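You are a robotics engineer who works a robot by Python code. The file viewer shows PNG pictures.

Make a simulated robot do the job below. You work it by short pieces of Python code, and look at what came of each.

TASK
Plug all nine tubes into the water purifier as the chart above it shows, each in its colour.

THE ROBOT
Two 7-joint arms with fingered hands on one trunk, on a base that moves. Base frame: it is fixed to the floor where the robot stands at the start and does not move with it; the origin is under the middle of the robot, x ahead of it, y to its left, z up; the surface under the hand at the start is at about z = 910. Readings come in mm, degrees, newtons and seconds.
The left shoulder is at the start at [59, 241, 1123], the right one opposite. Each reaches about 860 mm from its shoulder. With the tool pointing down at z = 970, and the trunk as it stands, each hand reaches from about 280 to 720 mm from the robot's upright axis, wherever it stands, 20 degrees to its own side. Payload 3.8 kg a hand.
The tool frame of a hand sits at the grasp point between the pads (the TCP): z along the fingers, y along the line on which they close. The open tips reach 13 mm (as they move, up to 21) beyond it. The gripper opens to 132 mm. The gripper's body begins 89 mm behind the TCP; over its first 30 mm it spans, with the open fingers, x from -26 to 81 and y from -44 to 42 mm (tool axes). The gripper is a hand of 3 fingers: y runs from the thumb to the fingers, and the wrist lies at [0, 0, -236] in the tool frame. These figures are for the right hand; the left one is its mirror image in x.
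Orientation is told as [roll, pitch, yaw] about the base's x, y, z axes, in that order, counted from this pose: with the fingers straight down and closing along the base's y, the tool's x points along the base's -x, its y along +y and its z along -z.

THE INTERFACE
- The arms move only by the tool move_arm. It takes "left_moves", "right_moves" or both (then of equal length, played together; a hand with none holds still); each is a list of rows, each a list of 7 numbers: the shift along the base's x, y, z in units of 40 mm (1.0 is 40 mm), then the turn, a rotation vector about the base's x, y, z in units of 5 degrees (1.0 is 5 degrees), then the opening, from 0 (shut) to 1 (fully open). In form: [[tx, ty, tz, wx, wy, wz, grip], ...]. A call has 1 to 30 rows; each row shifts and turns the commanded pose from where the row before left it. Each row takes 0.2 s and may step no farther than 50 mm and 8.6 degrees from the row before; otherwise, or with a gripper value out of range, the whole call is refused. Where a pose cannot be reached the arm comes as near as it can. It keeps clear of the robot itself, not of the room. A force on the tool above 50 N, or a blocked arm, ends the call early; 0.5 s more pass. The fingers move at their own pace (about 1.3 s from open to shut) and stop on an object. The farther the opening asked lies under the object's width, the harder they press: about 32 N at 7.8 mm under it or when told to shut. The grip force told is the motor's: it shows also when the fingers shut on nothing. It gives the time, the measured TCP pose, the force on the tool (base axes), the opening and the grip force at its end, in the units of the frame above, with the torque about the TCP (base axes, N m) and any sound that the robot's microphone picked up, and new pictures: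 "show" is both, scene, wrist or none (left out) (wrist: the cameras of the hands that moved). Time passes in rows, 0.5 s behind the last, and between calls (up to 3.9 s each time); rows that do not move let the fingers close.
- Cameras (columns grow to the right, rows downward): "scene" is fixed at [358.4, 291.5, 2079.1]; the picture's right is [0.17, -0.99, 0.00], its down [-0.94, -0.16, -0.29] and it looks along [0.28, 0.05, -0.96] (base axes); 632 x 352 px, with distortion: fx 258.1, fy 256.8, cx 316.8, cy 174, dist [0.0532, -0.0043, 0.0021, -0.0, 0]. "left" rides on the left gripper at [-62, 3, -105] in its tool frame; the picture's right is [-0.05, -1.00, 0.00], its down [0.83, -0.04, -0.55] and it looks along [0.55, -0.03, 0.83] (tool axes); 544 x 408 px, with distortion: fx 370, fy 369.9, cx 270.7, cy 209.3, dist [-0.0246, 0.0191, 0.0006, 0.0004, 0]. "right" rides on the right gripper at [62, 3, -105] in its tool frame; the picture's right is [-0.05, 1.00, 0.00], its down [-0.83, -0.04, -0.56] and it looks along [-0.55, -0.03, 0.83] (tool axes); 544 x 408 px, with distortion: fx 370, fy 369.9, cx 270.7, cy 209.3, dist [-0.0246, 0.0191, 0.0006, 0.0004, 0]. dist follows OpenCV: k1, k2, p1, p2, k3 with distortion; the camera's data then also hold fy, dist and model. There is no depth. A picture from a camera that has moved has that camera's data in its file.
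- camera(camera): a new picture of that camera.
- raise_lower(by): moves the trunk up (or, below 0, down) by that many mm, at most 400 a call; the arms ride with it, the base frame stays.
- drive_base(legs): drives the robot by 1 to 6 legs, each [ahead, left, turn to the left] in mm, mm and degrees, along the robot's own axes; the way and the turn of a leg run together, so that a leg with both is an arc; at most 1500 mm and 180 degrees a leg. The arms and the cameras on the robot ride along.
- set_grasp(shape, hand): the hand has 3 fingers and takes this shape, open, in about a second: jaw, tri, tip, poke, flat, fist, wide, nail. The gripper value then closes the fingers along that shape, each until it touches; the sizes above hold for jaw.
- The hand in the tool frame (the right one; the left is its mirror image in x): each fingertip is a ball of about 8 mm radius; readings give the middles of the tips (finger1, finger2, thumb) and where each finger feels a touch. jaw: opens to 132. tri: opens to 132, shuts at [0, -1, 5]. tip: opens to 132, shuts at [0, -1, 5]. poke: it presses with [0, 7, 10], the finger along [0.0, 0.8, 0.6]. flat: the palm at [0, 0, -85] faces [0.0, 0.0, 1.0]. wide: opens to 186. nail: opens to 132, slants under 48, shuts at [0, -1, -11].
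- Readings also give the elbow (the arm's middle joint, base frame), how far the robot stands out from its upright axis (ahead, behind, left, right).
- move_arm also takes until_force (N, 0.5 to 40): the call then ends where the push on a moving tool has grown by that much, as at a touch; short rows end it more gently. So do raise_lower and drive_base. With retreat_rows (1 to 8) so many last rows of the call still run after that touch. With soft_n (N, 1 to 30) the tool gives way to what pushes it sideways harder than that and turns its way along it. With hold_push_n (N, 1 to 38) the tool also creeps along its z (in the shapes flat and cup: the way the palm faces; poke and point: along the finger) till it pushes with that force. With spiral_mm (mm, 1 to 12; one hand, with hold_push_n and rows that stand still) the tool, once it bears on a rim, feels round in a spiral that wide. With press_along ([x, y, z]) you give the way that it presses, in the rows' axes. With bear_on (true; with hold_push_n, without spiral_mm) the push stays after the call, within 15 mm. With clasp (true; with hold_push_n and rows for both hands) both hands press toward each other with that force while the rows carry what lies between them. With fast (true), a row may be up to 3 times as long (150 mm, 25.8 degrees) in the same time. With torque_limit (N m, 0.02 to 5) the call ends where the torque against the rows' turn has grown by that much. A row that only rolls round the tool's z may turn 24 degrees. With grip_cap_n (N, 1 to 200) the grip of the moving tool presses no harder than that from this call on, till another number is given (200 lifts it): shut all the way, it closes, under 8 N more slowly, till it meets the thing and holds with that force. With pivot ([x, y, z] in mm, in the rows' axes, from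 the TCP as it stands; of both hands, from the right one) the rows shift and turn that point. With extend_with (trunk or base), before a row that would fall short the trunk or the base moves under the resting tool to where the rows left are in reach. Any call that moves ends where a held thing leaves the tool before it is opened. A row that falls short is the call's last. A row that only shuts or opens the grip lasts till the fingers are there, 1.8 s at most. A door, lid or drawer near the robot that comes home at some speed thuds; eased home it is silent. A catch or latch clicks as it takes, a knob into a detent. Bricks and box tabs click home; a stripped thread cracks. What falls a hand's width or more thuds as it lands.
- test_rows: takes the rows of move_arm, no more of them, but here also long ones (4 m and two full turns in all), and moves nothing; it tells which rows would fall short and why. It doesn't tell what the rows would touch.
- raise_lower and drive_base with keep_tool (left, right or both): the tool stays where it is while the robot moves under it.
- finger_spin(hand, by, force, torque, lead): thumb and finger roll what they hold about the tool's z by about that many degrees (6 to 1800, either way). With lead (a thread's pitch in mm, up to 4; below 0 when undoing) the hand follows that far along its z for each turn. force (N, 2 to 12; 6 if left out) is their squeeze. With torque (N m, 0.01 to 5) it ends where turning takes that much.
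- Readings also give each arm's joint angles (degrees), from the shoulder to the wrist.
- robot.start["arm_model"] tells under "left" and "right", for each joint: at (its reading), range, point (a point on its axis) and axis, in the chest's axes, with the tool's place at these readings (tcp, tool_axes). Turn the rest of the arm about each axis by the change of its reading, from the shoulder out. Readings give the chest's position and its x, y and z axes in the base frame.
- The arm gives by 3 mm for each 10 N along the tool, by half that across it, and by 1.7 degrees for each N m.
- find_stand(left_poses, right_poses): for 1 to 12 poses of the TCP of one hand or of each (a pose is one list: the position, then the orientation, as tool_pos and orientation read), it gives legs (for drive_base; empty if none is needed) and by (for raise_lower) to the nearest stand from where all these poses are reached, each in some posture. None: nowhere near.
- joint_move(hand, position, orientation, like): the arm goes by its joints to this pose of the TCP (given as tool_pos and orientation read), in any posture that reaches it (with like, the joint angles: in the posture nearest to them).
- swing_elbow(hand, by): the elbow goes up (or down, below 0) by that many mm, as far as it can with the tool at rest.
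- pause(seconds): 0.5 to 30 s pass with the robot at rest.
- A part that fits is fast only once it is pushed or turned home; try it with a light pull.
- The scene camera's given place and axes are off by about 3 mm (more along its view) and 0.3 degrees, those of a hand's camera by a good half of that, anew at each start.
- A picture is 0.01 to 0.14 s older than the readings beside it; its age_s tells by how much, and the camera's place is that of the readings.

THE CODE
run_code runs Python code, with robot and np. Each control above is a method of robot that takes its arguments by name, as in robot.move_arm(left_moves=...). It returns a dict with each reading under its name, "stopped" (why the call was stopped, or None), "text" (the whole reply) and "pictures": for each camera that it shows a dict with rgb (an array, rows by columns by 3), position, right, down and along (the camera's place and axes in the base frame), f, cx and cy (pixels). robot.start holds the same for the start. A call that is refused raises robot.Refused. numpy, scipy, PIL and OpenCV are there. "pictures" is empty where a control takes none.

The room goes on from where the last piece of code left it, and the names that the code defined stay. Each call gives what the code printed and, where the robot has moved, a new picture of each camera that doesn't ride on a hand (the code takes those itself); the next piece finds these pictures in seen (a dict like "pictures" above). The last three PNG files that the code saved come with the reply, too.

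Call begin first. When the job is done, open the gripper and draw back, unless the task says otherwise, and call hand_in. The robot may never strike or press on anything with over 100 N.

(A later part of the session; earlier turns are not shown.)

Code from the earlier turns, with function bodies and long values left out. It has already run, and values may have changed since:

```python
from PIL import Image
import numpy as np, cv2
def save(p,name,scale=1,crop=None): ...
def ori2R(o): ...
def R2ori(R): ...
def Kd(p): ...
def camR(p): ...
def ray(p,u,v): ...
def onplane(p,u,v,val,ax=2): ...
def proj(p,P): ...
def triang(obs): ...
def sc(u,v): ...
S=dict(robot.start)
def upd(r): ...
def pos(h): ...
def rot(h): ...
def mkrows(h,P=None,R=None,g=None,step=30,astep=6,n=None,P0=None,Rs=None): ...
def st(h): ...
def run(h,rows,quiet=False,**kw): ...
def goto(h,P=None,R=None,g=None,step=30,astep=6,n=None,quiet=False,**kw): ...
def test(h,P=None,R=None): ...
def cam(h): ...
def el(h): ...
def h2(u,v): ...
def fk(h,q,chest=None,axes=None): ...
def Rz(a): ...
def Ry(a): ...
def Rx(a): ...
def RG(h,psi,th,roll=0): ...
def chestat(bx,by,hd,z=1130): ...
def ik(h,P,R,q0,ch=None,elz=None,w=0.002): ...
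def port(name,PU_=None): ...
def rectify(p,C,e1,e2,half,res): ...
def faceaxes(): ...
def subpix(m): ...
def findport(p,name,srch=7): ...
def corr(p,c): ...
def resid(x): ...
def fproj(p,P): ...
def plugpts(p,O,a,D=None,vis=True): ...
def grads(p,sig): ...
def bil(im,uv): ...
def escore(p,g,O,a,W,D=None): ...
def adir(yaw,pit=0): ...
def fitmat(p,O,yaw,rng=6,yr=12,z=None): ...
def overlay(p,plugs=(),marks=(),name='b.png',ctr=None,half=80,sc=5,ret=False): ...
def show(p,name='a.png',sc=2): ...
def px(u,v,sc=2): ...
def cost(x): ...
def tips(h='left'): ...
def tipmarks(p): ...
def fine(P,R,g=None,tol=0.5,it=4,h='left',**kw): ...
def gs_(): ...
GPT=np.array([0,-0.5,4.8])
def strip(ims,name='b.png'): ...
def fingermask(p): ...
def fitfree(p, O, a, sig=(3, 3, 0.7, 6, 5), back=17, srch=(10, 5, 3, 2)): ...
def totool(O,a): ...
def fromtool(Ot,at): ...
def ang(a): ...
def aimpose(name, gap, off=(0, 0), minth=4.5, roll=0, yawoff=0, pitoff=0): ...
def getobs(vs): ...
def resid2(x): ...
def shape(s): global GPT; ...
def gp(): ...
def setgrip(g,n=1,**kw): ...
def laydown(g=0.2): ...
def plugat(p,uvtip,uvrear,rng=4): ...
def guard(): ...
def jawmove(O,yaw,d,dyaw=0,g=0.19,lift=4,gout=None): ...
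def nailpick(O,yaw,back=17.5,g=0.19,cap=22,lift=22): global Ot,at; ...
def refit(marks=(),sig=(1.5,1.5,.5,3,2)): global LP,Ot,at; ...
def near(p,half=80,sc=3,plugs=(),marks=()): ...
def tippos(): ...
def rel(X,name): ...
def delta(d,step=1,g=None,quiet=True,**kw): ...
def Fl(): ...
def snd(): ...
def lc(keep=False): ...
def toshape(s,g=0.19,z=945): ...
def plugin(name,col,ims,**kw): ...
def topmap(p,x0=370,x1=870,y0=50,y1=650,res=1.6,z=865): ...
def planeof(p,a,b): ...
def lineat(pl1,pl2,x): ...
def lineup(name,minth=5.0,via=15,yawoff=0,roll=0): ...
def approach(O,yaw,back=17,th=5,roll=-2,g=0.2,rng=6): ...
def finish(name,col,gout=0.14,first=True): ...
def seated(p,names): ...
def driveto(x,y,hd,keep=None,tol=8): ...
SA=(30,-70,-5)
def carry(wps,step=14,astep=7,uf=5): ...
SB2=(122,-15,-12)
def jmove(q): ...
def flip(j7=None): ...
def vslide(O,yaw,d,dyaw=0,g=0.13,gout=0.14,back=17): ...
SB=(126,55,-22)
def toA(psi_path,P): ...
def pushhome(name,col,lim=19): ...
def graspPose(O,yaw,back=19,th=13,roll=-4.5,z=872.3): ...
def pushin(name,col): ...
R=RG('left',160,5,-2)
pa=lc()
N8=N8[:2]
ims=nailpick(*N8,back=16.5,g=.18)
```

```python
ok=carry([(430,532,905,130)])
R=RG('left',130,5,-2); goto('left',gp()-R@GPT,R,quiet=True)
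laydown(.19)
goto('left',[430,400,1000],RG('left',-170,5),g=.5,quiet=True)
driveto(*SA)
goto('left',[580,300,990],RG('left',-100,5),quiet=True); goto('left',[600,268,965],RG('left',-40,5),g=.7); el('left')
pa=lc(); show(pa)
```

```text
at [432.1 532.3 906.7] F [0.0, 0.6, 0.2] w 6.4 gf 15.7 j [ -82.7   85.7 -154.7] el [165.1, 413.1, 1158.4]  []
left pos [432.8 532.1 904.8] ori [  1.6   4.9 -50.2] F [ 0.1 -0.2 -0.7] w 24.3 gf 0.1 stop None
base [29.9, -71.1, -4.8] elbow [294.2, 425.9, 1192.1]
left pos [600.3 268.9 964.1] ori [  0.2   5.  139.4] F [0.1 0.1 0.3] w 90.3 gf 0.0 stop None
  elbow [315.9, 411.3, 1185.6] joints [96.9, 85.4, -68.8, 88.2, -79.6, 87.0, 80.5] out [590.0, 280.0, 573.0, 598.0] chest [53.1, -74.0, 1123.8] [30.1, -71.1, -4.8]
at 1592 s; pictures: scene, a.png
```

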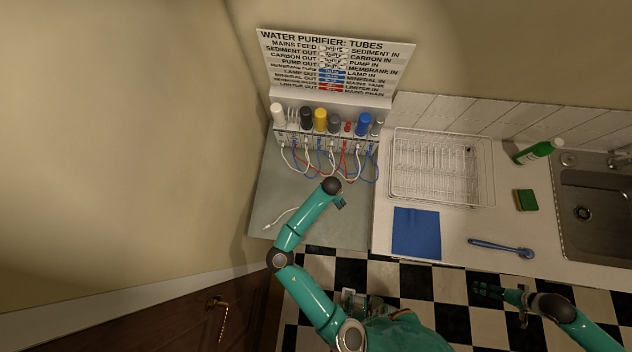

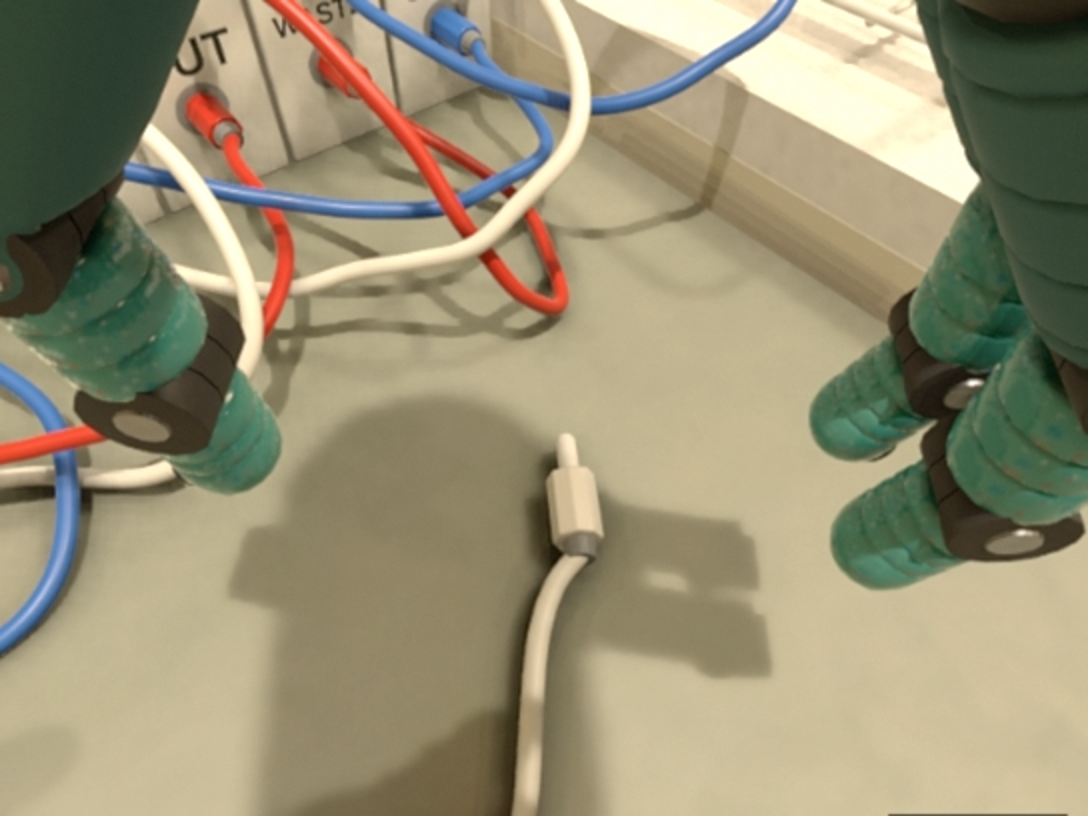

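```python
F8=plugat(pa,(566,433),(582,557)); setgrip(.18)
ims=nailpick(*F8,back=16.8,g=.18)
if ims:
    strip(ims,'a.png')
    ok=carry([(640,300,1020,-25),(660,390,1070,-10)],step=18)
    if ok: driveto(*SB2,keep='left'); ok=carry([(740,490,1045,0)])
    if ok: driveto(*SB,keep='left'); ok=carry([(780,545,1005,-3)])
    if ok: ok=plugin('0T','white',[refit(sig=(2,2,.5,4,2))],via=8)
```

```text
plug [638.8 228.7 868.2] -32.9 0.236 len 44.4
fit [637.8 230.  868.2] -32.0 0.264
fit [637.8 230.3 868.2] -32.0 0.268
gp [622.5 239.8 869.1] [0.2, 0.5, 0.8] [[-16.7, 15.3, -3.1], None, None]
closed [1.4 0.5 0.1 6.7 0.5] 58 [18.  -3.2 -9.2] [ 99.1 -11.2   7.7]
left pos [622.3 237.8 878.7] ori [  2.    5.2 148.4] F [ 0.5 -0.2  0.1] w 6.7 gf 16.0 stop None
  tips [[-11.5, 8.4, -10.9], [12.5, 11.0, -11.0], [-0.1, -14.2, -12.2]] touch [[-7.3, 4.9, -10.9], [10.8, 6.2, -10.6], [0.9, -8.4, -11.7]] T [-0.02, -0.02, 0.01]
refit [-0.3  0.1 -0.   1.3 -0. ] 57 [17.6 -3.7 -9.2] [ 98.8 -13.4   7.7]
 at [ 639.2  301.4 1017.8] F [0.0, -1.0, 1.0] w 6.7 gf 15.1 j [-82.1  93.8  86.1] el [336.6, 385.8, 1195.6]  []
 at [ 660.6  388.5 1070.2] F [0.6, -0.1, -0.8] w 6.7 gf 14.9 j [-87.2 101.1  80.3] el [354.7, 361.9, 1214.6]  []
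base [119.6, -15.7, -11.9] elbow [363.0, 484.8, 1229.1]
 at [ 740.1  488.8 1043.9] F [0.4, 0.1, 0.6] w 6.7 gf 15.0 j [-83.5  96.9  88.3] el [429.3, 449.0, 1204.6]  []
base [126.3, 53.2, -22.3] elbow [427.6, 520.3, 1231.4]
 at [ 780.4  544.2 1004.7] F [-0.2, 0.0, -1.3] w 6.6 gf 15.4 j [-74.1  88.   84.4] el [465.2, 501.7, 1204.5]  []
refit [ 0.4 -0.5 -0.   2.  -0.3] 52 [18.  -3.8 -9. ] [ 98.2 -16.7   8.2]
refit [-0.  -0.  -0.   0.2 -0.2] 51 [18.  -3.8 -9. ] [ 98.1 -17.1   8.5]
refit [ 0.1  0.1 -0.   0.1  0. ] 51 [18.1 -3.9 -8.9] [ 98.1 -17.3   8.5]
0T score 0.88 port [0.  0.9 1.4] tip [-8.9 -1.4 -0.6] axis [2.8 0.3]
refit [ 0.  -0.  -0.   0.   0.1] 51 [18.1 -3.9 -8.9] [ 98.1 -17.3   8.4]
0T score 0.81 port [0.  1.3 0.4] tip [-8.6  1.5  1. ] axis [3.  0.3]
 in [4.1 2.3 1. ] [-3.  -0.5 -0.5] 
   [6.5 2.1 1.9] [-3.6 -0.7 -0.7] [0.04, -0.04, 0.01] 5.5  []
   [8.6 2.  1.3] [-2.6 -1.6  0.6] [0.01, -0.03, -0.07] 5.4  []
   [10.3  1.9  1.7] [-4.7 -2.2 -0.1] [0.0, -0.03, -0.02] 5.1  []
   [10.3  2.   0.4] [-8.3 -1.6 -1.5] [0.0, -0.07, -0.07] 5.1  []
   [10.6  3.1  1.1] [-11.9  -3.2  -0.5] [0.01, -0.12, -0.08] 5.1  []
   [15.   1.5  1.5] [-7.9 -1.8  0.3] [-0.01, -0.1, -0.05] 5.0  ['heard: snap']
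 pull [5.1 1.6 0.2] moved -1.7 []
left pos [ 789.   548.3 1021.1] ori [  0.3   5.2 173. ] F [-0.2 -0.9 -0.8] w 18.6 gf 0.1 stop None
OK {'0B': 'white', '1B': 'red', '2B': 'white', '3B': 'blue', '7B': 'blue', '6B': 'red', '4B': 'white', '5B': 'red', '1M': 'blue', '3T': 'blue', '4T': 'white', '2T': 'white', '6M': 'blue', '7T': 'blue', '5T': 'red', '6T': 'white', '0T': 'white'}
at 1651 s; pictures: scene, a.png, b.png
```

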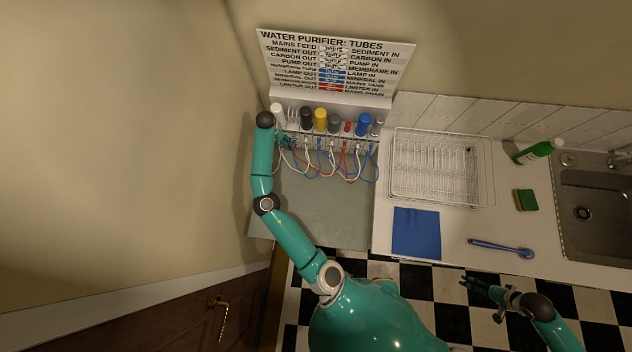

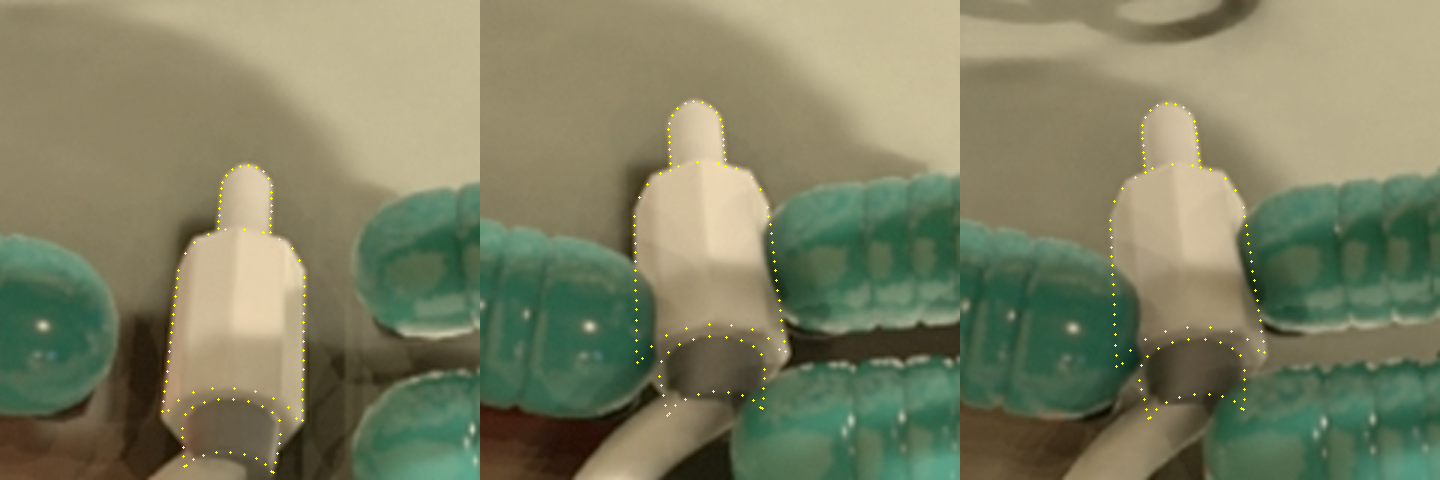

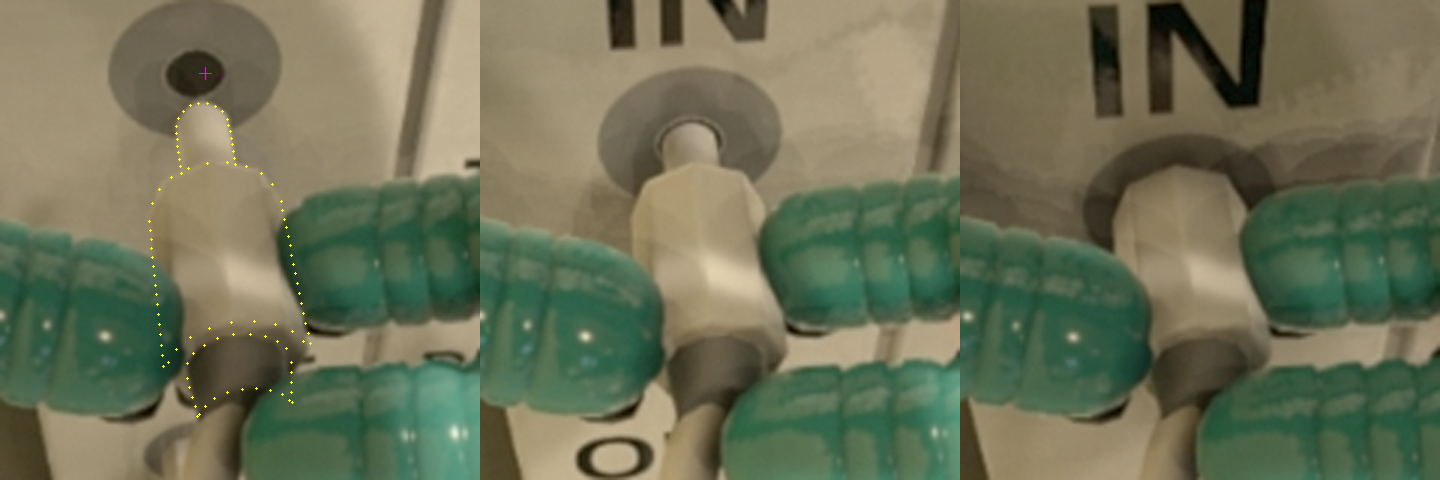

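```python
goto('left',[770,520,1065],RG('left',0,5),quiet=True); goto('left',[740,430,1065],quiet=True); el('left')
toA([-60,-120,-185],[540,500,985]); setgrip(.7); pa=lc(); show(pa)
```

```text
elbow [439.3, 513.5, 1228.3] joints [91.8, 109.0, -60.6, 82.3, -76.4, 97.9, 111.8] out [470.0, 280.0, 647.0, 598.0] chest [148.4, 48.0, 1126.6] [126.3, 53.4, -22.3]
base [30.0, -72.2, -4.7] elbow [191.1, 459.4, 1229.0]
left pos [540.7 499.6 984.9] ori [ 0.2  5.2 -5.1] F [ 1.2 -0.4  0.6] w 37.8 gf 0.1 stop None
  elbow [268.9, 441.2, 1181.9] joints [85.8, 93.0, -60.2, 60.6, -83.5, 101.1, -100.5] out [563.0, 280.0, 683.0, 598.0] chest [53.6, -72.8, 1126.8] [29.8, -72.5, -4.7]
at 1666 s; pictures: scene, a.png
```

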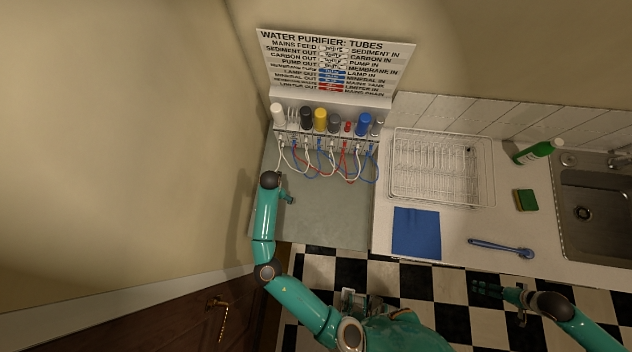

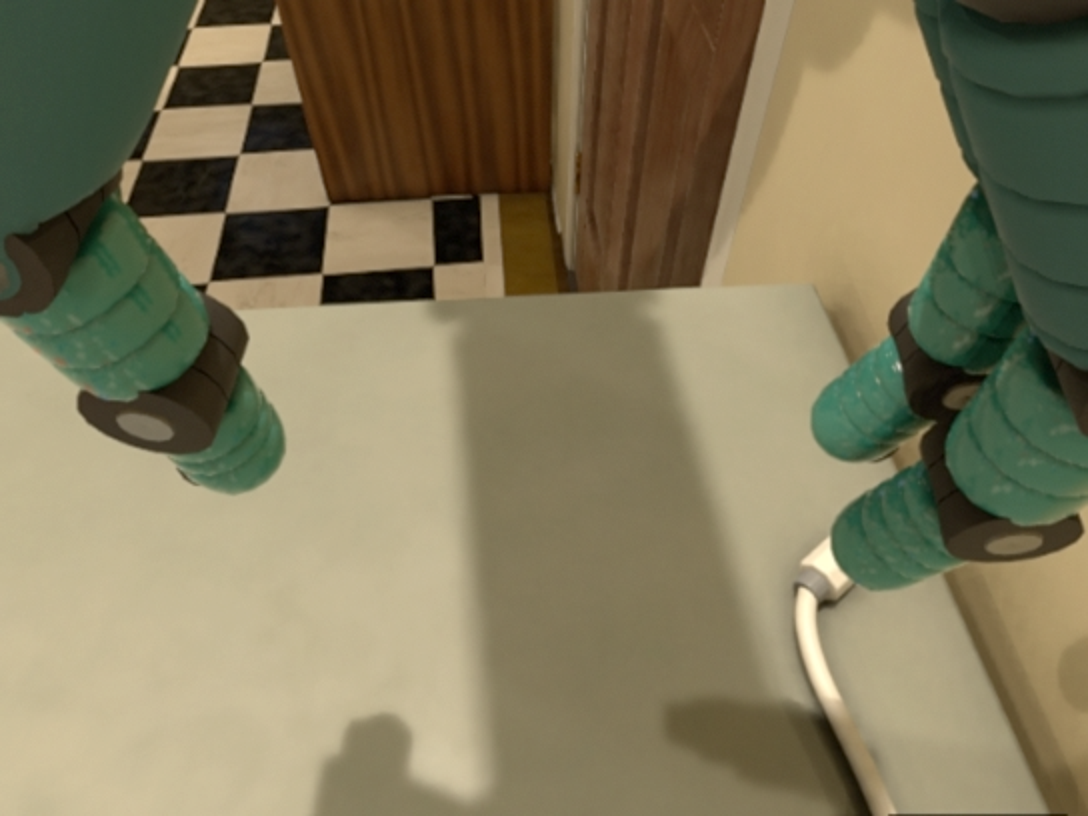

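```python
goto('left',[540,510,975],RG('left',115,5),g=.7); el('left')
pa=lc(); show(pa)
Image.fromarray(topmap(pa,420,660,480,680,res=3.8,z=866)).save('b.png')
```

```text
left pos [541.9 510.6 973.8] ori [ -0.4   4.8 -65.2] F [-0.4 -0.7 -0.5] w 91.5 gf 0.0 stop None
  elbow [257.0, 446.1, 1187.0] joints [81.6, 95.1, -59.6, 65.5, -84.8, 95.3, -158.5] out [541.0, 280.0, 671.0, 598.0] chest [51.8, -71.6, 1130.7] [29.8, -72.5, -4.7]
at 1668 s; pictures: scene, a.png, b.png
```

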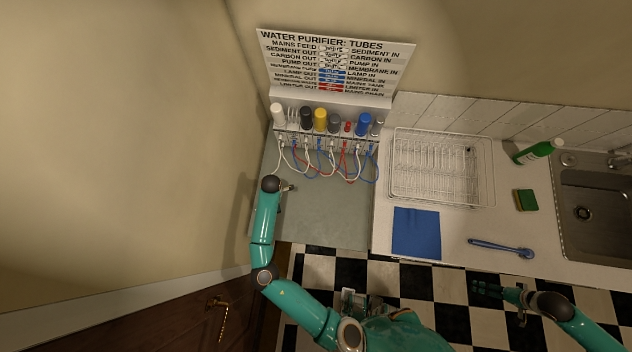

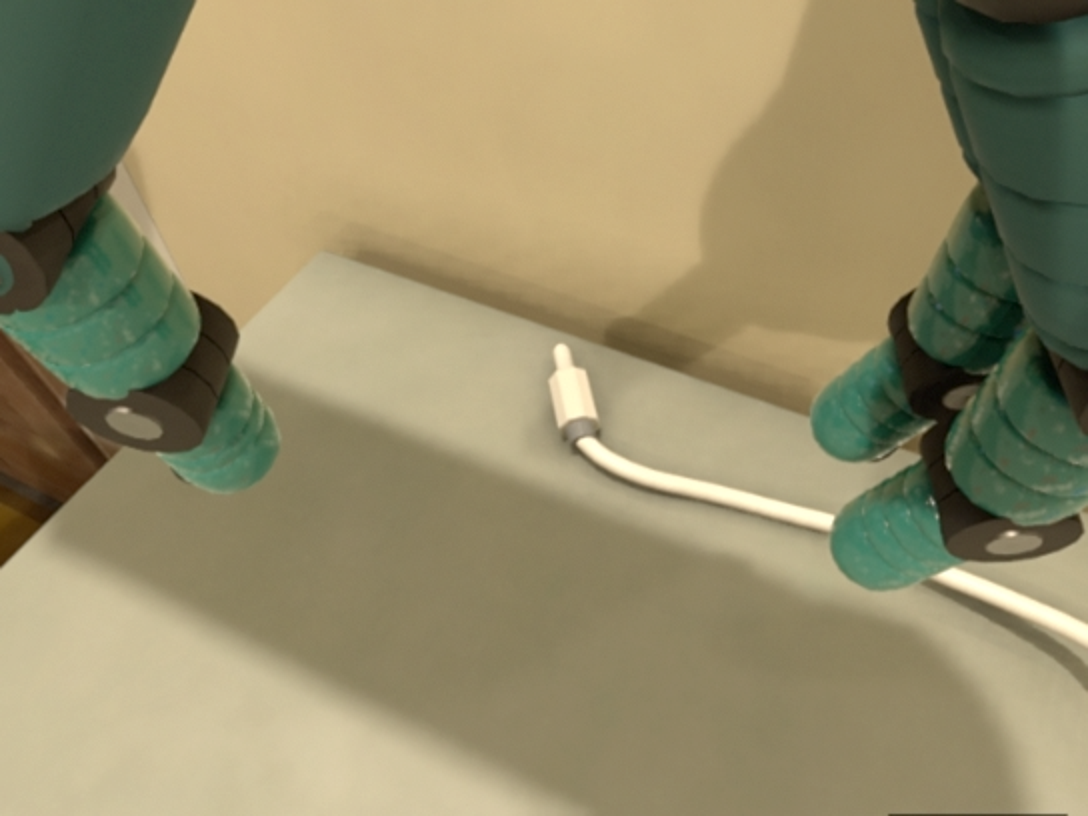

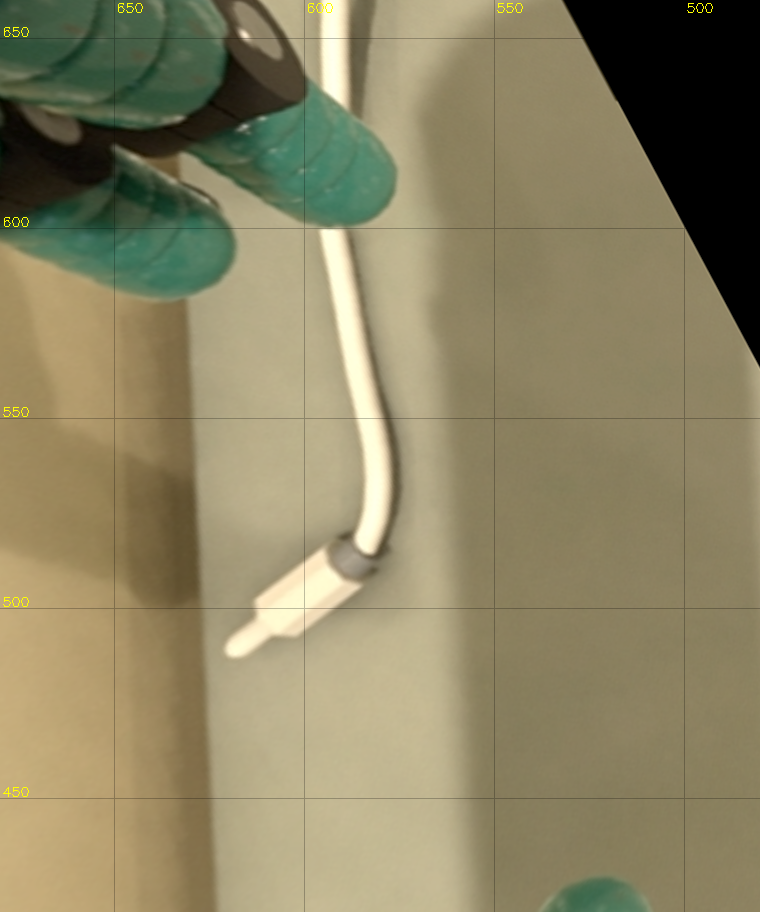

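```python
N8=plugat(pa,(561,343),(584,442))
goto('left',[540,500,975],RG('left',128,5),quiet=True); toshape('jaw',.17)
O,y=N8; P,R=graspPose(O,y,13,8,-2,z=915); print(P,y,test('left',P,R)[:150])
goto('left',P+[0,-40,0],R,quiet=True); el('left')
goto('left',P+[0,6,0],R,step=2,until_force=1.5); el('left'); print(gp(),S.get('left_touch'))
delta([0,-10,0],step=4); show(lc())
```

```text
plug [499.4 604.4 868.2] 127.5 0.225 len 46.1
[508.  593.7 919.8] 127.48106578690425 every row is in reach
left fingertips at the last pose, as now bent (base frame): [[530.0, 596.0, 915.0], [514.0, 614.0, 918.0], [491.0, 581.0, 916.0]
  elbow [230.8, 456.9, 1184.6] joints [71.9, 99.3, -62.2, 69.1, -83.2, 85.3, -147.9] out [506.0, 280.0, 707.0, 599.0] chest [51.9, -71.8, 1130.7] [29.8, -72.6, -4.7]
left pos [507.3 601.2 918.4] ori [  2.2   8.1 -52.1] F [-0.3 -0.8  0.1] w 21.2 gf 0.1 stop None
  elbow [245.0, 456.0, 1172.8] joints [71.7, 95.9, -62.0, 55.2, -83.6, 85.7, -158.7] out [500.0, 280.0, 757.0, 598.0] chest [51.8, -71.5, 1130.7] [29.8, -72.5, -4.7]
[506.6 601.5 913.6] [[-6.7, 4.9, -11.6], [10.4, 5.5, -9.6], [2.1, -7.0, -11.1]]
at 1680 s; pictures: scene, a.png
```

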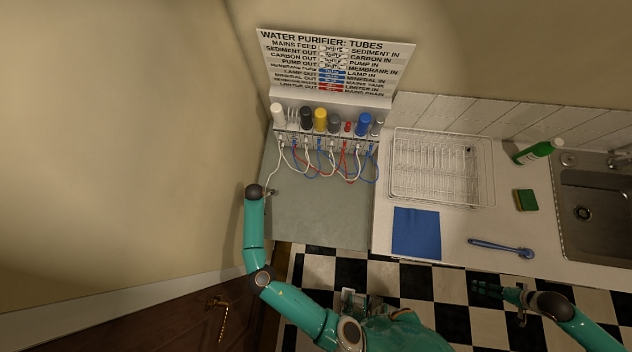

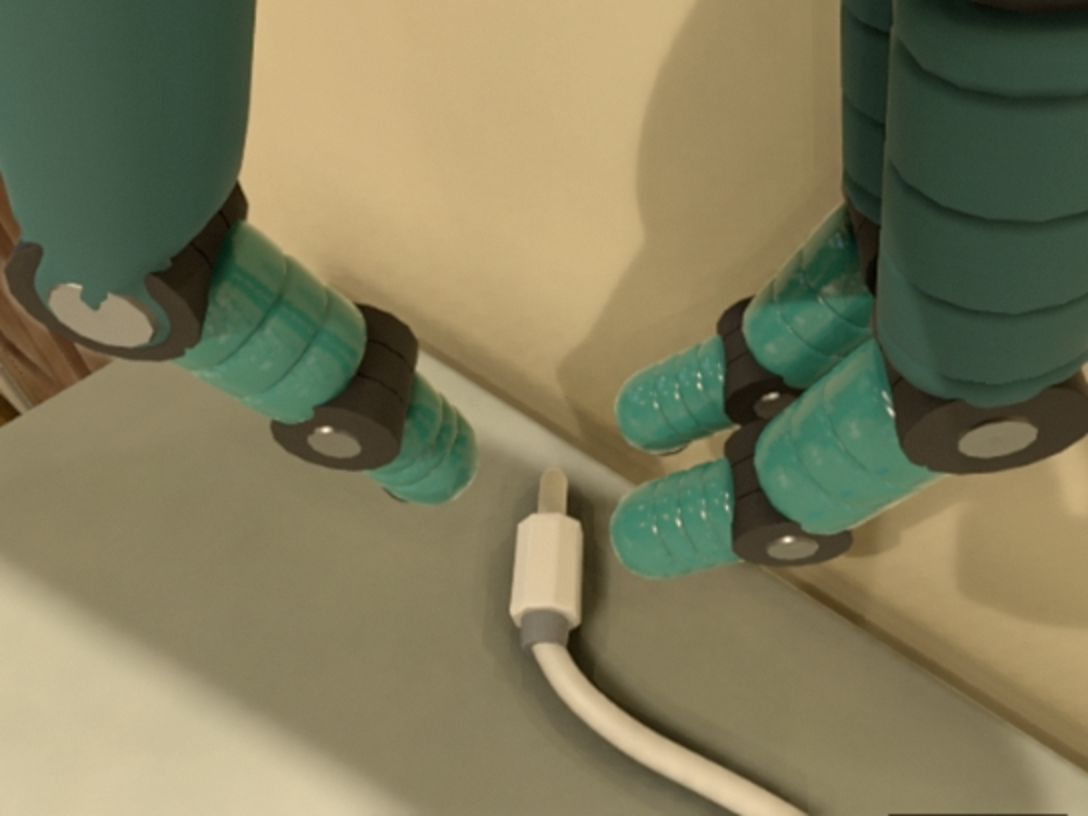

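```python
O,y,ims=vslide(*N8,(14,-72),dyaw=52,g=.17,gout=.18,back=15); N8=(O,y); strip(ims)
goto('left',[540,500,960],quiet=True); toshape('nail',.6); pa=lc(); show(pa)
```

```text
fit [500.2 603.2 868.2] 127.2 0.291
fit [500.6 602.2 868.2] 127.5 0.312
gp [511.4 590.5 870.2] [-0.5, 0.2, 0.5] [None, None, [-5.1, -21.6, 14.8]]
now at [508.5 517.9 868.2] 182.8 0.266 j7 -95.9
at 1699 s; pictures: scene, b.png, a.png
```

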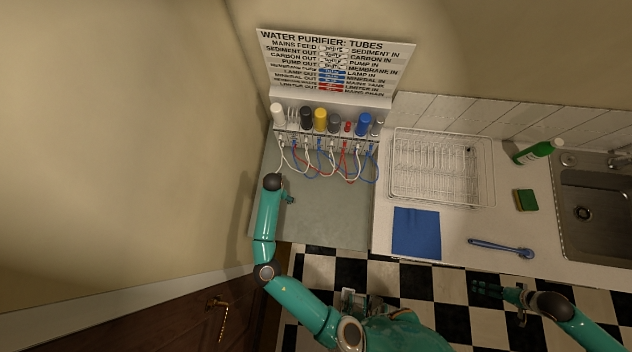

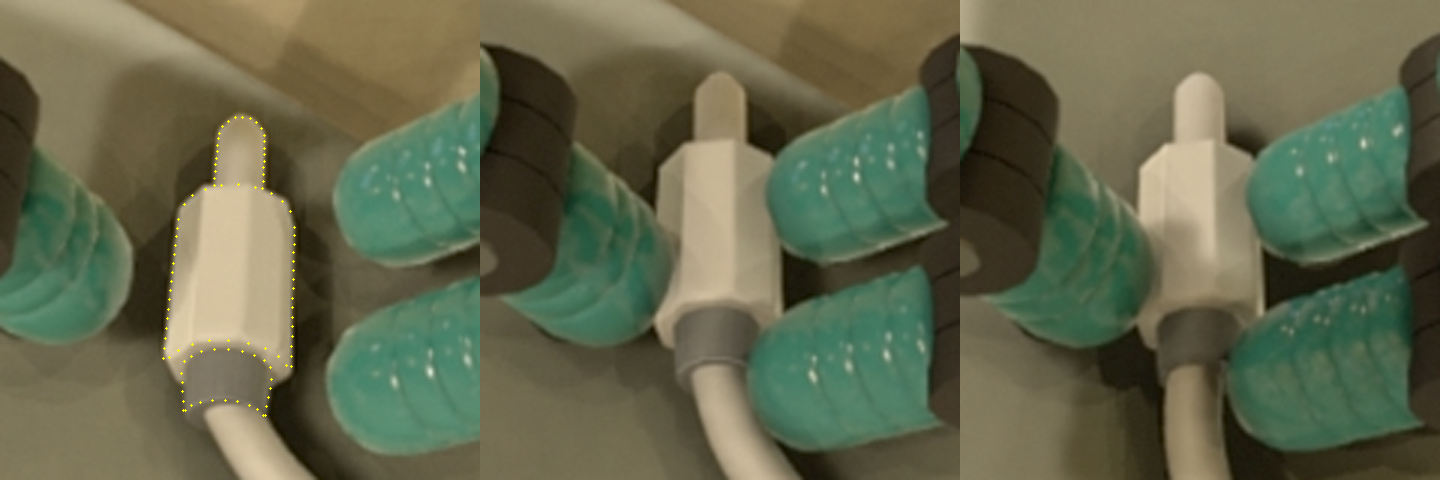

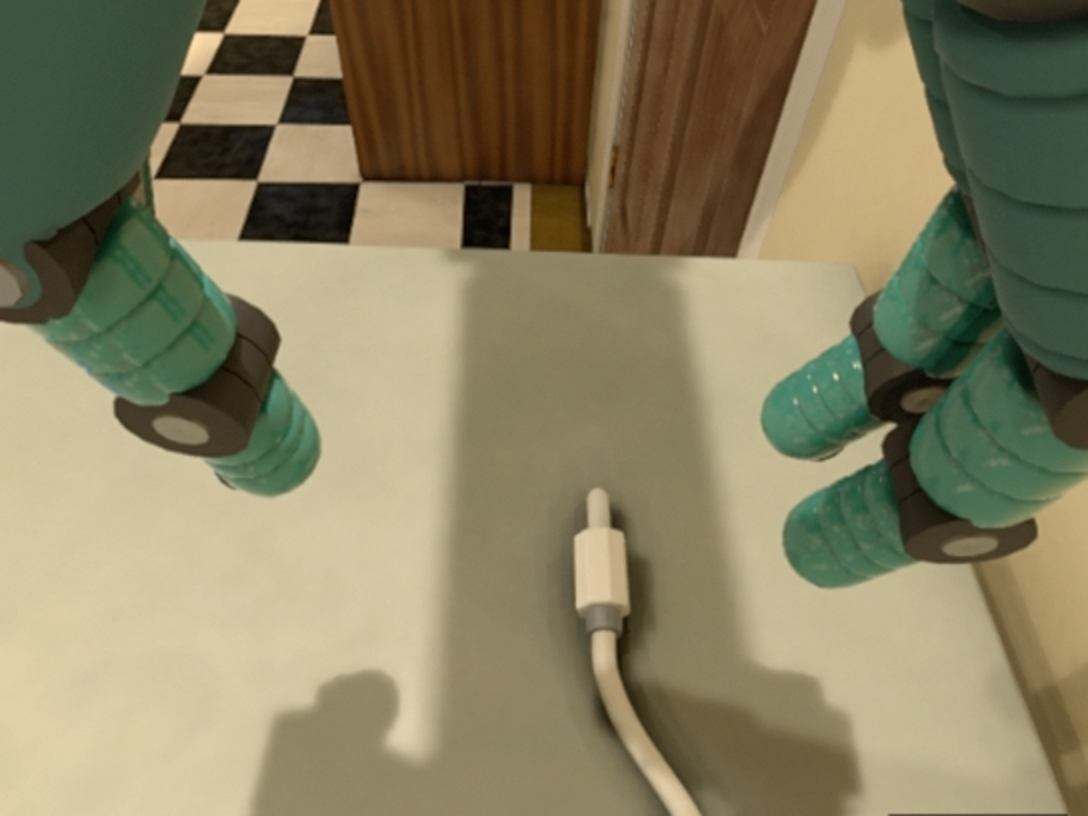

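```python
import inspect
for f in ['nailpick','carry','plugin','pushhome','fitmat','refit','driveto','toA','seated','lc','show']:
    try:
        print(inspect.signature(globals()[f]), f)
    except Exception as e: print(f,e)
pa=lc()
N8=fitmat(pa,*N8)[:2]; print(N8)
show(pa)
```

```text
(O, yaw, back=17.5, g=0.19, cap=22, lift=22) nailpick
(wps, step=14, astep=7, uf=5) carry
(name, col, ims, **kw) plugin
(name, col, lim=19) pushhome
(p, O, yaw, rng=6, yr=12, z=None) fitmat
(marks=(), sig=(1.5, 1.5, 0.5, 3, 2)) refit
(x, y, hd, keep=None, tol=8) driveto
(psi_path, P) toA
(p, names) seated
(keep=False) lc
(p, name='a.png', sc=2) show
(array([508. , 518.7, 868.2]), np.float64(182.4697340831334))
at 1699 s; pictures: a.png
```

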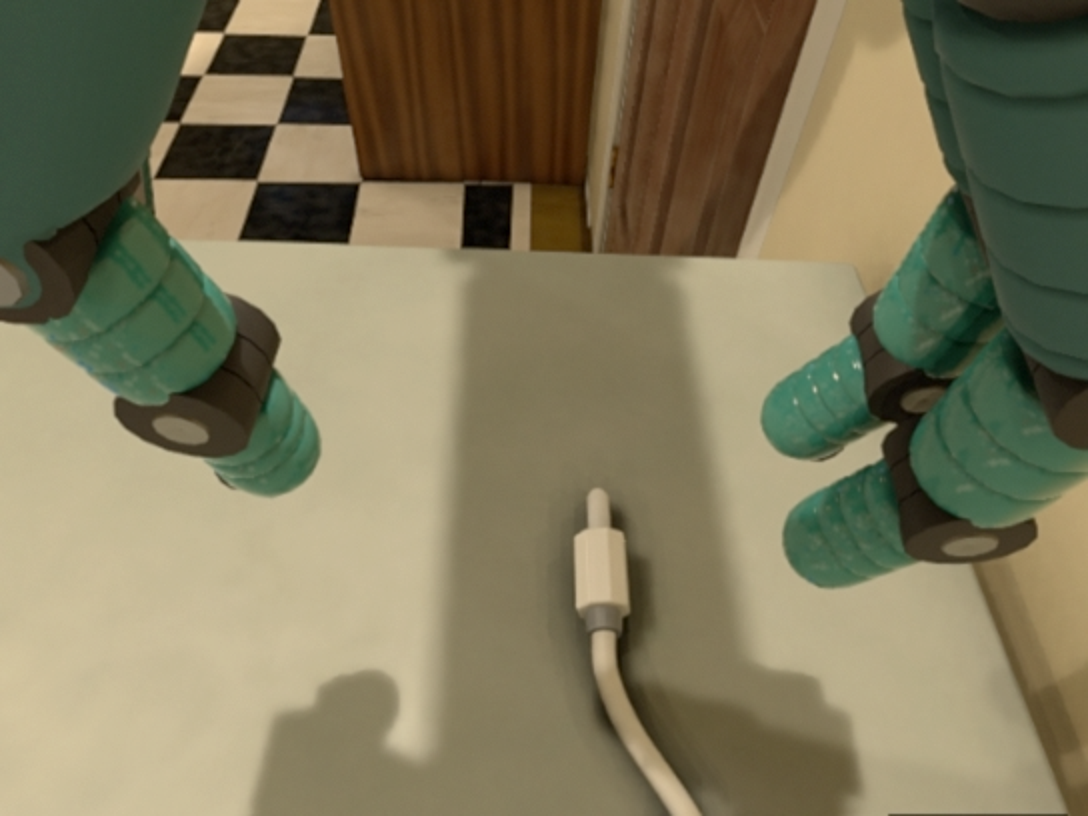

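```python
setgrip(.18)
ims=nailpick(*N8,back=16.8,g=.18)
pa=lc(); show(pa)
```

```text
fit [509.3 518.4 868.2] 182.6 0.264
fit [509.  518.1 868.2] 182.9 0.262
gp [526.1 518.5 868.9] [-0.6, 0.5, 0.1] [None, None, [-5.3, -24.8, 15.0]]
closed [ 2.7 -0.6  0.   6.1  0.4] 61 [17.1 -2.9 -9.5] [ 99.2 -10.2   7.4]
left pos [524.7 520.8 878.2] ori [1.9 4.9 3.4] F [ 0.  -0.7  0. ] w 7.6 gf 15.9 stop None
  tips [[-12.4, 10.5, -11.0], [11.5, 11.3, -11.2], [-0.7, -14.0, -12.7]] touch [[-7.8, 6.2, -11.4], [10.5, 6.3, -9.5], [0.8, -7.8, -11.6]] T [0.0, -0.04, 0.02]
refit [-0.4 -0.2 -0.1  2.4 -0.4] 58 [16.6 -3.4 -9.4] [ 98.6 -14.4   7.9]
at 1712 s; pictures: scene, a.png
```

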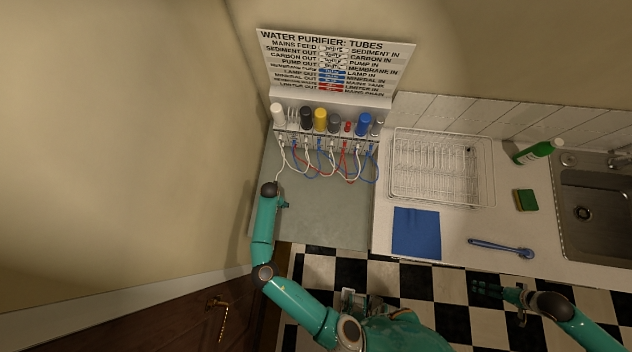

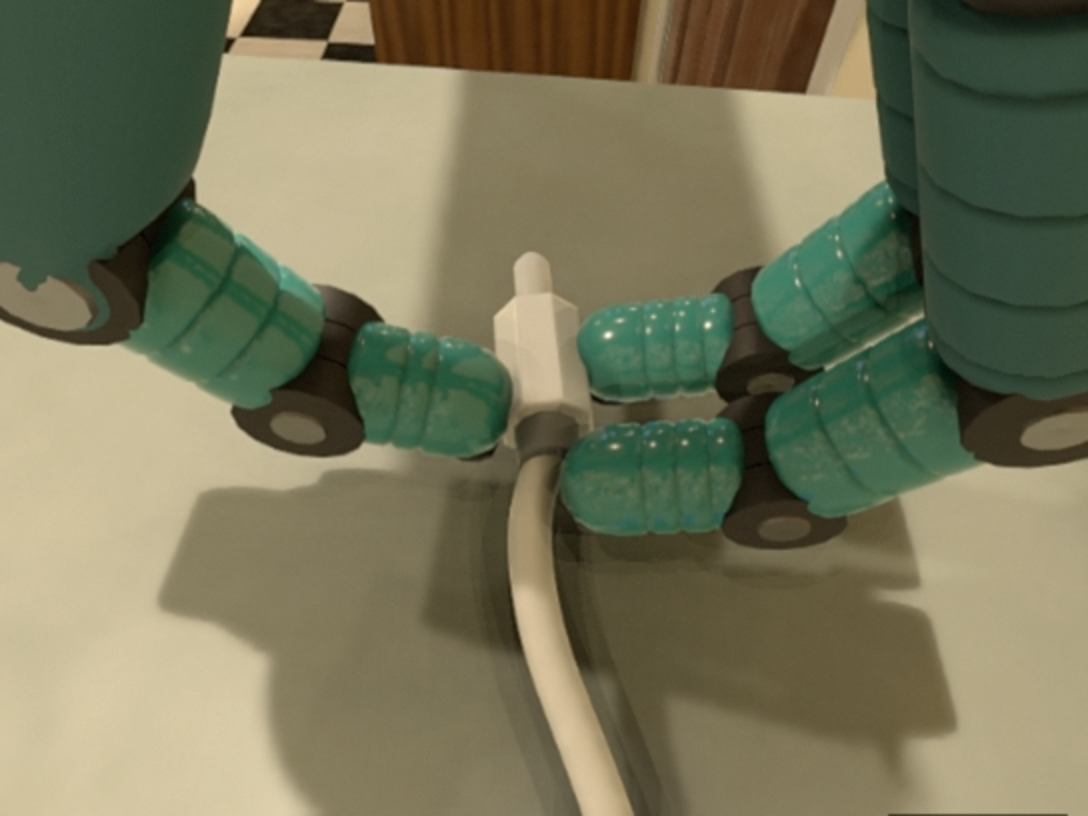

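```python
ok=carry([(550,480,950,-135),(595,430,1000,-90),(650,420,1025,-45)],step=18)
print(ok)
pa=lc(); show(pa)
```

```text
at [550.  479.6 949.2] F [-0.6, 0.1, -0.3] w 7.2 gf 15.5 j [-78.7  94.6 -48.8] el [269.2, 442.9, 1168.8]  []
 at [ 594.6  429.1 1001.9] F [0.1, -0.5, -0.2] w 7.2 gf 15.5 j [-82.1  99.7   1.4] el [300.1, 422.5, 1177.2]  []
 at [ 649.2  420.6 1024.4] F [0.6, -0.1, -0.1] w 7.2 gf 15.3 j [-90.  100.5  41.5] el [348.7, 382.0, 1178.4]  []
True
at 1723 s; pictures: scene, a.png
```

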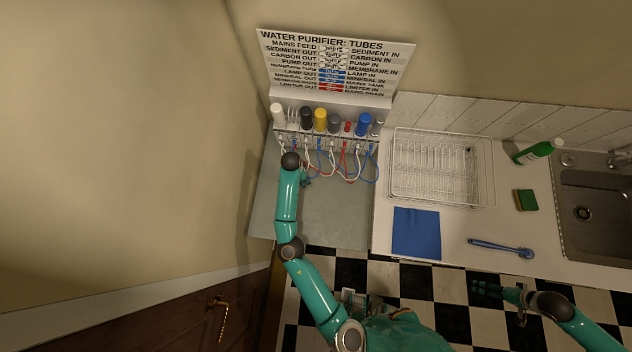

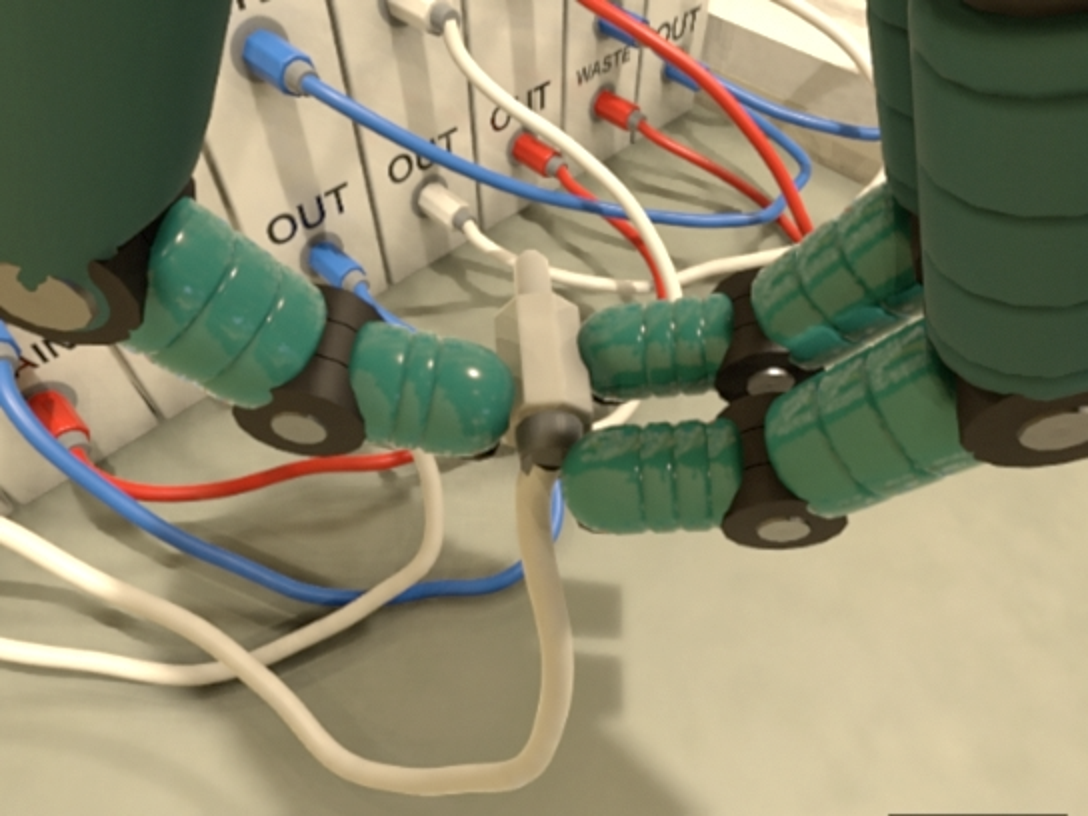

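```python
driveto(*SB2,keep='left'); ok=carry([(745,475,1028,-12)])
print(ok)
if ok:
    driveto(*SB,keep='left');  ok=carry([(788,488,1012,-5)])
print(ok)
pa=lc(); show(pa)
```

```text
base [119.1, -15.0, -11.8] elbow [344.4, 496.7, 1229.1]
 at [ 742.3  473.5 1029.6] F [0.0, 0.6, -0.2] w 7.2 gf 15.5 j [-85.5  96.9  79.6] el [432.4, 457.4, 1186.7]  []
True
base [129.3, 55.1, -22.1] elbow [426.6, 521.6, 1234.6]
 at [ 788.9  486.1 1011.9] F [-0.2, 0.1, 0.7] w 7.1 gf 15.7 j [-78.4  90.2  93. ] el [473.1, 500.8, 1201.4]  []
True
at 1735 s; pictures: scene, a.png
```

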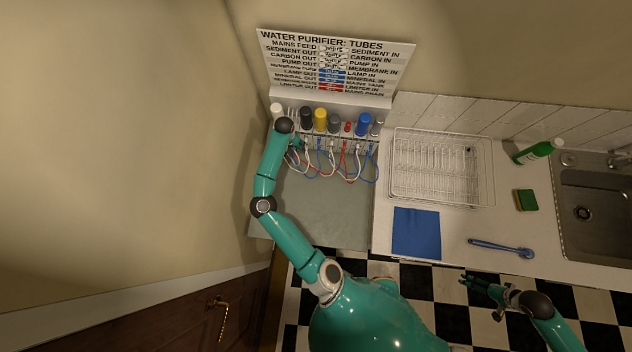

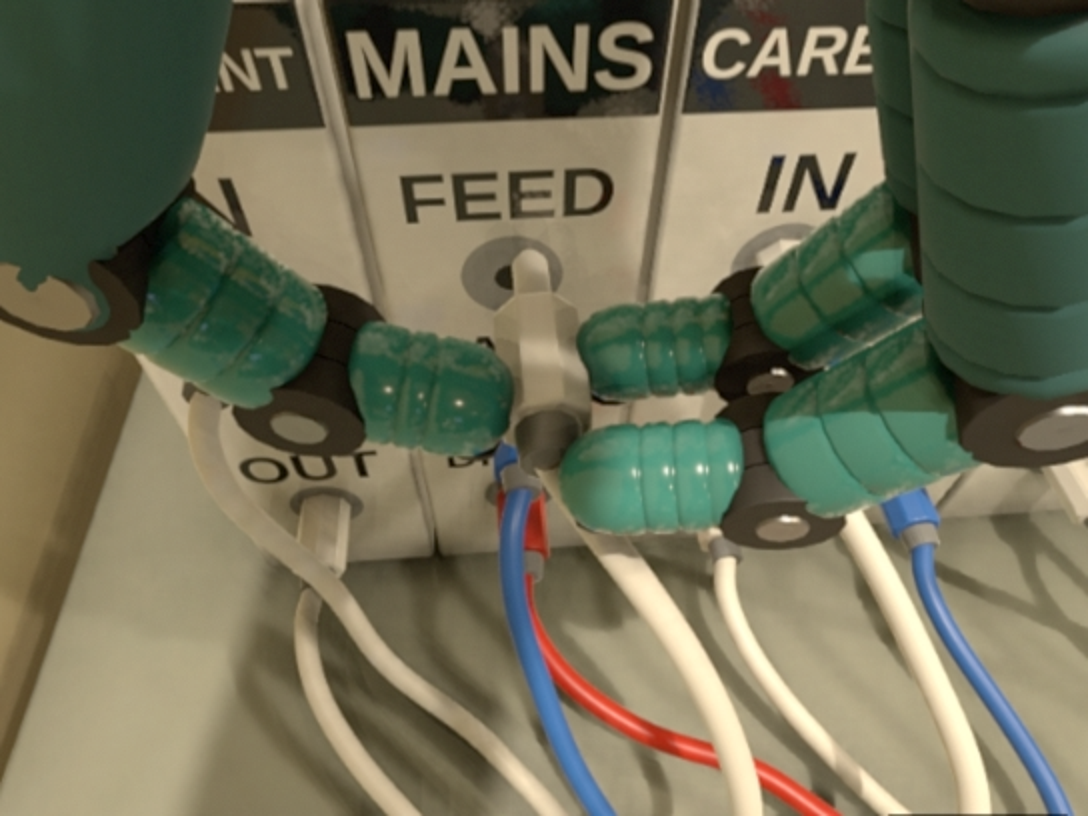

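```python
ok=plugin('1T','white',[refit(sig=(2,2,.5,4,2))],via=4)
print(ok)
```

```text
refit [0.1 0.3 0.  0.1 0.8] 58 [16.7 -3.7 -9.7] [ 98.7 -14.5   6.5]
refit [ 0.  -0.1  0.   0.2  0.2] 54 [16.7 -3.7 -9.7] [ 98.7 -14.7   6.2]
refit [ 0.1 -0.1 -0.   0.3 -0.1] 56 [16.8 -3.7 -9.7] [ 98.6 -15.2   6.4]
1T score 0.82 port [0.  0.1 1.1] tip [-9.4 -0.5  0.6] axis [3.  1.1]
 in [ 4.9  0.4 -0.2] [-4.8  0.3 -1.2] 
   [ 6.7 -0.6  0.2] [-2.7  0.2  0.9] [-0.01, -0.03, 0.02] 7.1  []
   [ 8.2  0.5 -0.6] [-4.   0.   0.1] [0.01, -0.01, -0.01] 7.1  []
   [10.2  1.2  0.9] [-6.  -0.7 -0.4] [-0.01, -0.04, -0.01] 7.1  []
   [12.2  1.4  0.6] [-9.9  0.1  0.6] [-0.01, -0.06, -0.01] 7.1  []
   [11.7  0.6  0.9] [-12.3   0.    0.6] [0.02, -0.09, -0.01] 7.1  []
   [14.5  1.5 -0.1] [-9.3 -1.5  1.1] [0.01, -0.05, -0.02] 7.1  ['heard: snap']
 pull [ 3.7 -1.3  1.3] moved -1.7 []
left pos [ 794.9  488.3 1018. ] ori [  0.1   5.3 174.3] F [0.3 0.3 0.8] w 18.8 gf 0.0 stop None
OK {'0B': 'white', '1B': 'red', '2B': 'white', '3B': 'blue', '7B': 'blue', '6B': 'red', '4B': 'white', '5B': 'red', '1M': 'blue', '3T': 'blue', '4T': 'white', '2T': 'white', '6M': 'blue', '7T': 'blue', '5T': 'red', '6T': 'white', '0T': 'white', '1T': 'white'}
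True
at 1752 s; pictures: scene, b.png
```

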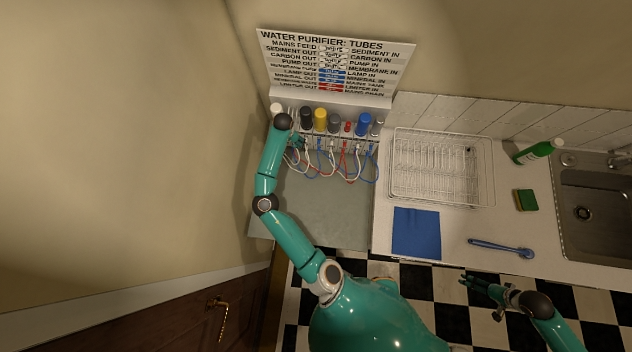

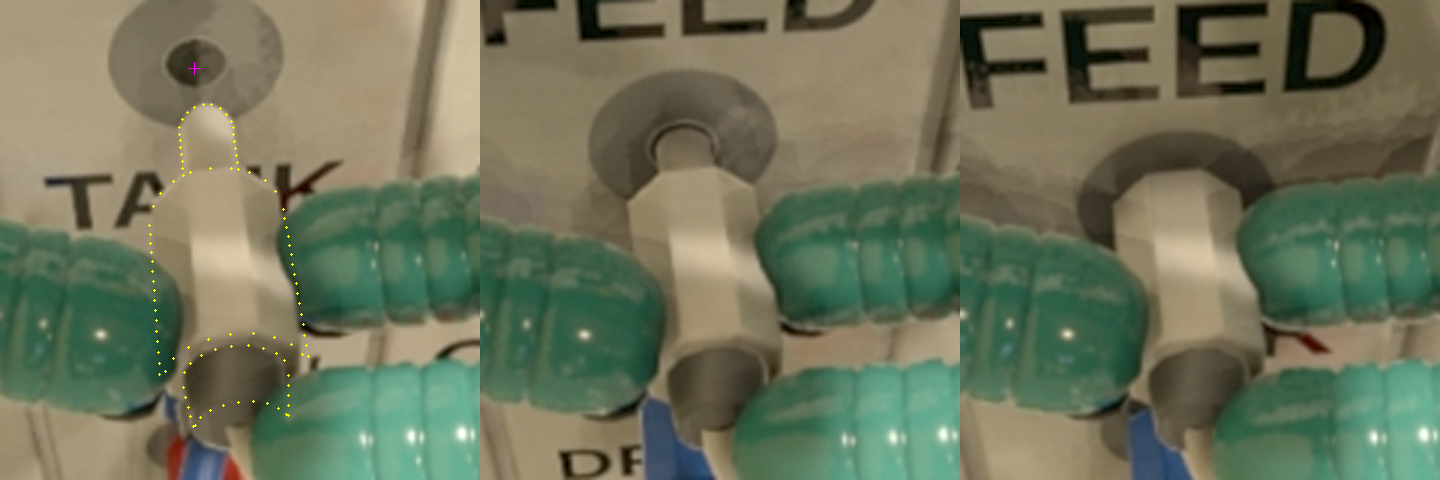

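```python
goto('left',np.array([745,465,1065.]),RG('left',0,5),.18)
setgrip(1.0)
goto('left',np.array([720,450,1065.]),RG('left',0,5),1.0)
p1=lc(); show(p1,'a.png')
print(seated(p1,['0T','0B','1T','1M','1B','2T','2B','3T','3B']))
```

```text
left pos [ 744.   464.2 1066.2] ori [   0.     5.1 -179.8] F [-0.4  0.2  0.1] w 23.6 gf 0.0 stop None
left pos [ 719.2  450.7 1062.9] ori [ -0.1   5.  179.7] F [-0.8 -0.6  0.5] w 131.1 gf 0.1 stop None
0T [-0.3 -0.5 -0.1  0.3  0.1] 85
0B [ 0.5 -0.7 -0.  -0.   0. ] 77
1T [-0.4 -0.7 -0.   0.1  0.1] 86
1M [ 0.7 -0.5 -0.  -0.3  0.1] 71
1B [-0.1 -0.8 -0.  -0.  -0. ] 92
2T [-0.1 -1.1  0.  -0.5  0. ] 81
2B [-0.1 -0.7  0.   0.1 -0. ] 87
3T [-0.9 -0.6  0.  -0.3  0.2] 80
3B [-1.  -0.8  0.  -0.2 -0. ] 96
None
at 1755 s; pictures: scene, a.png
```

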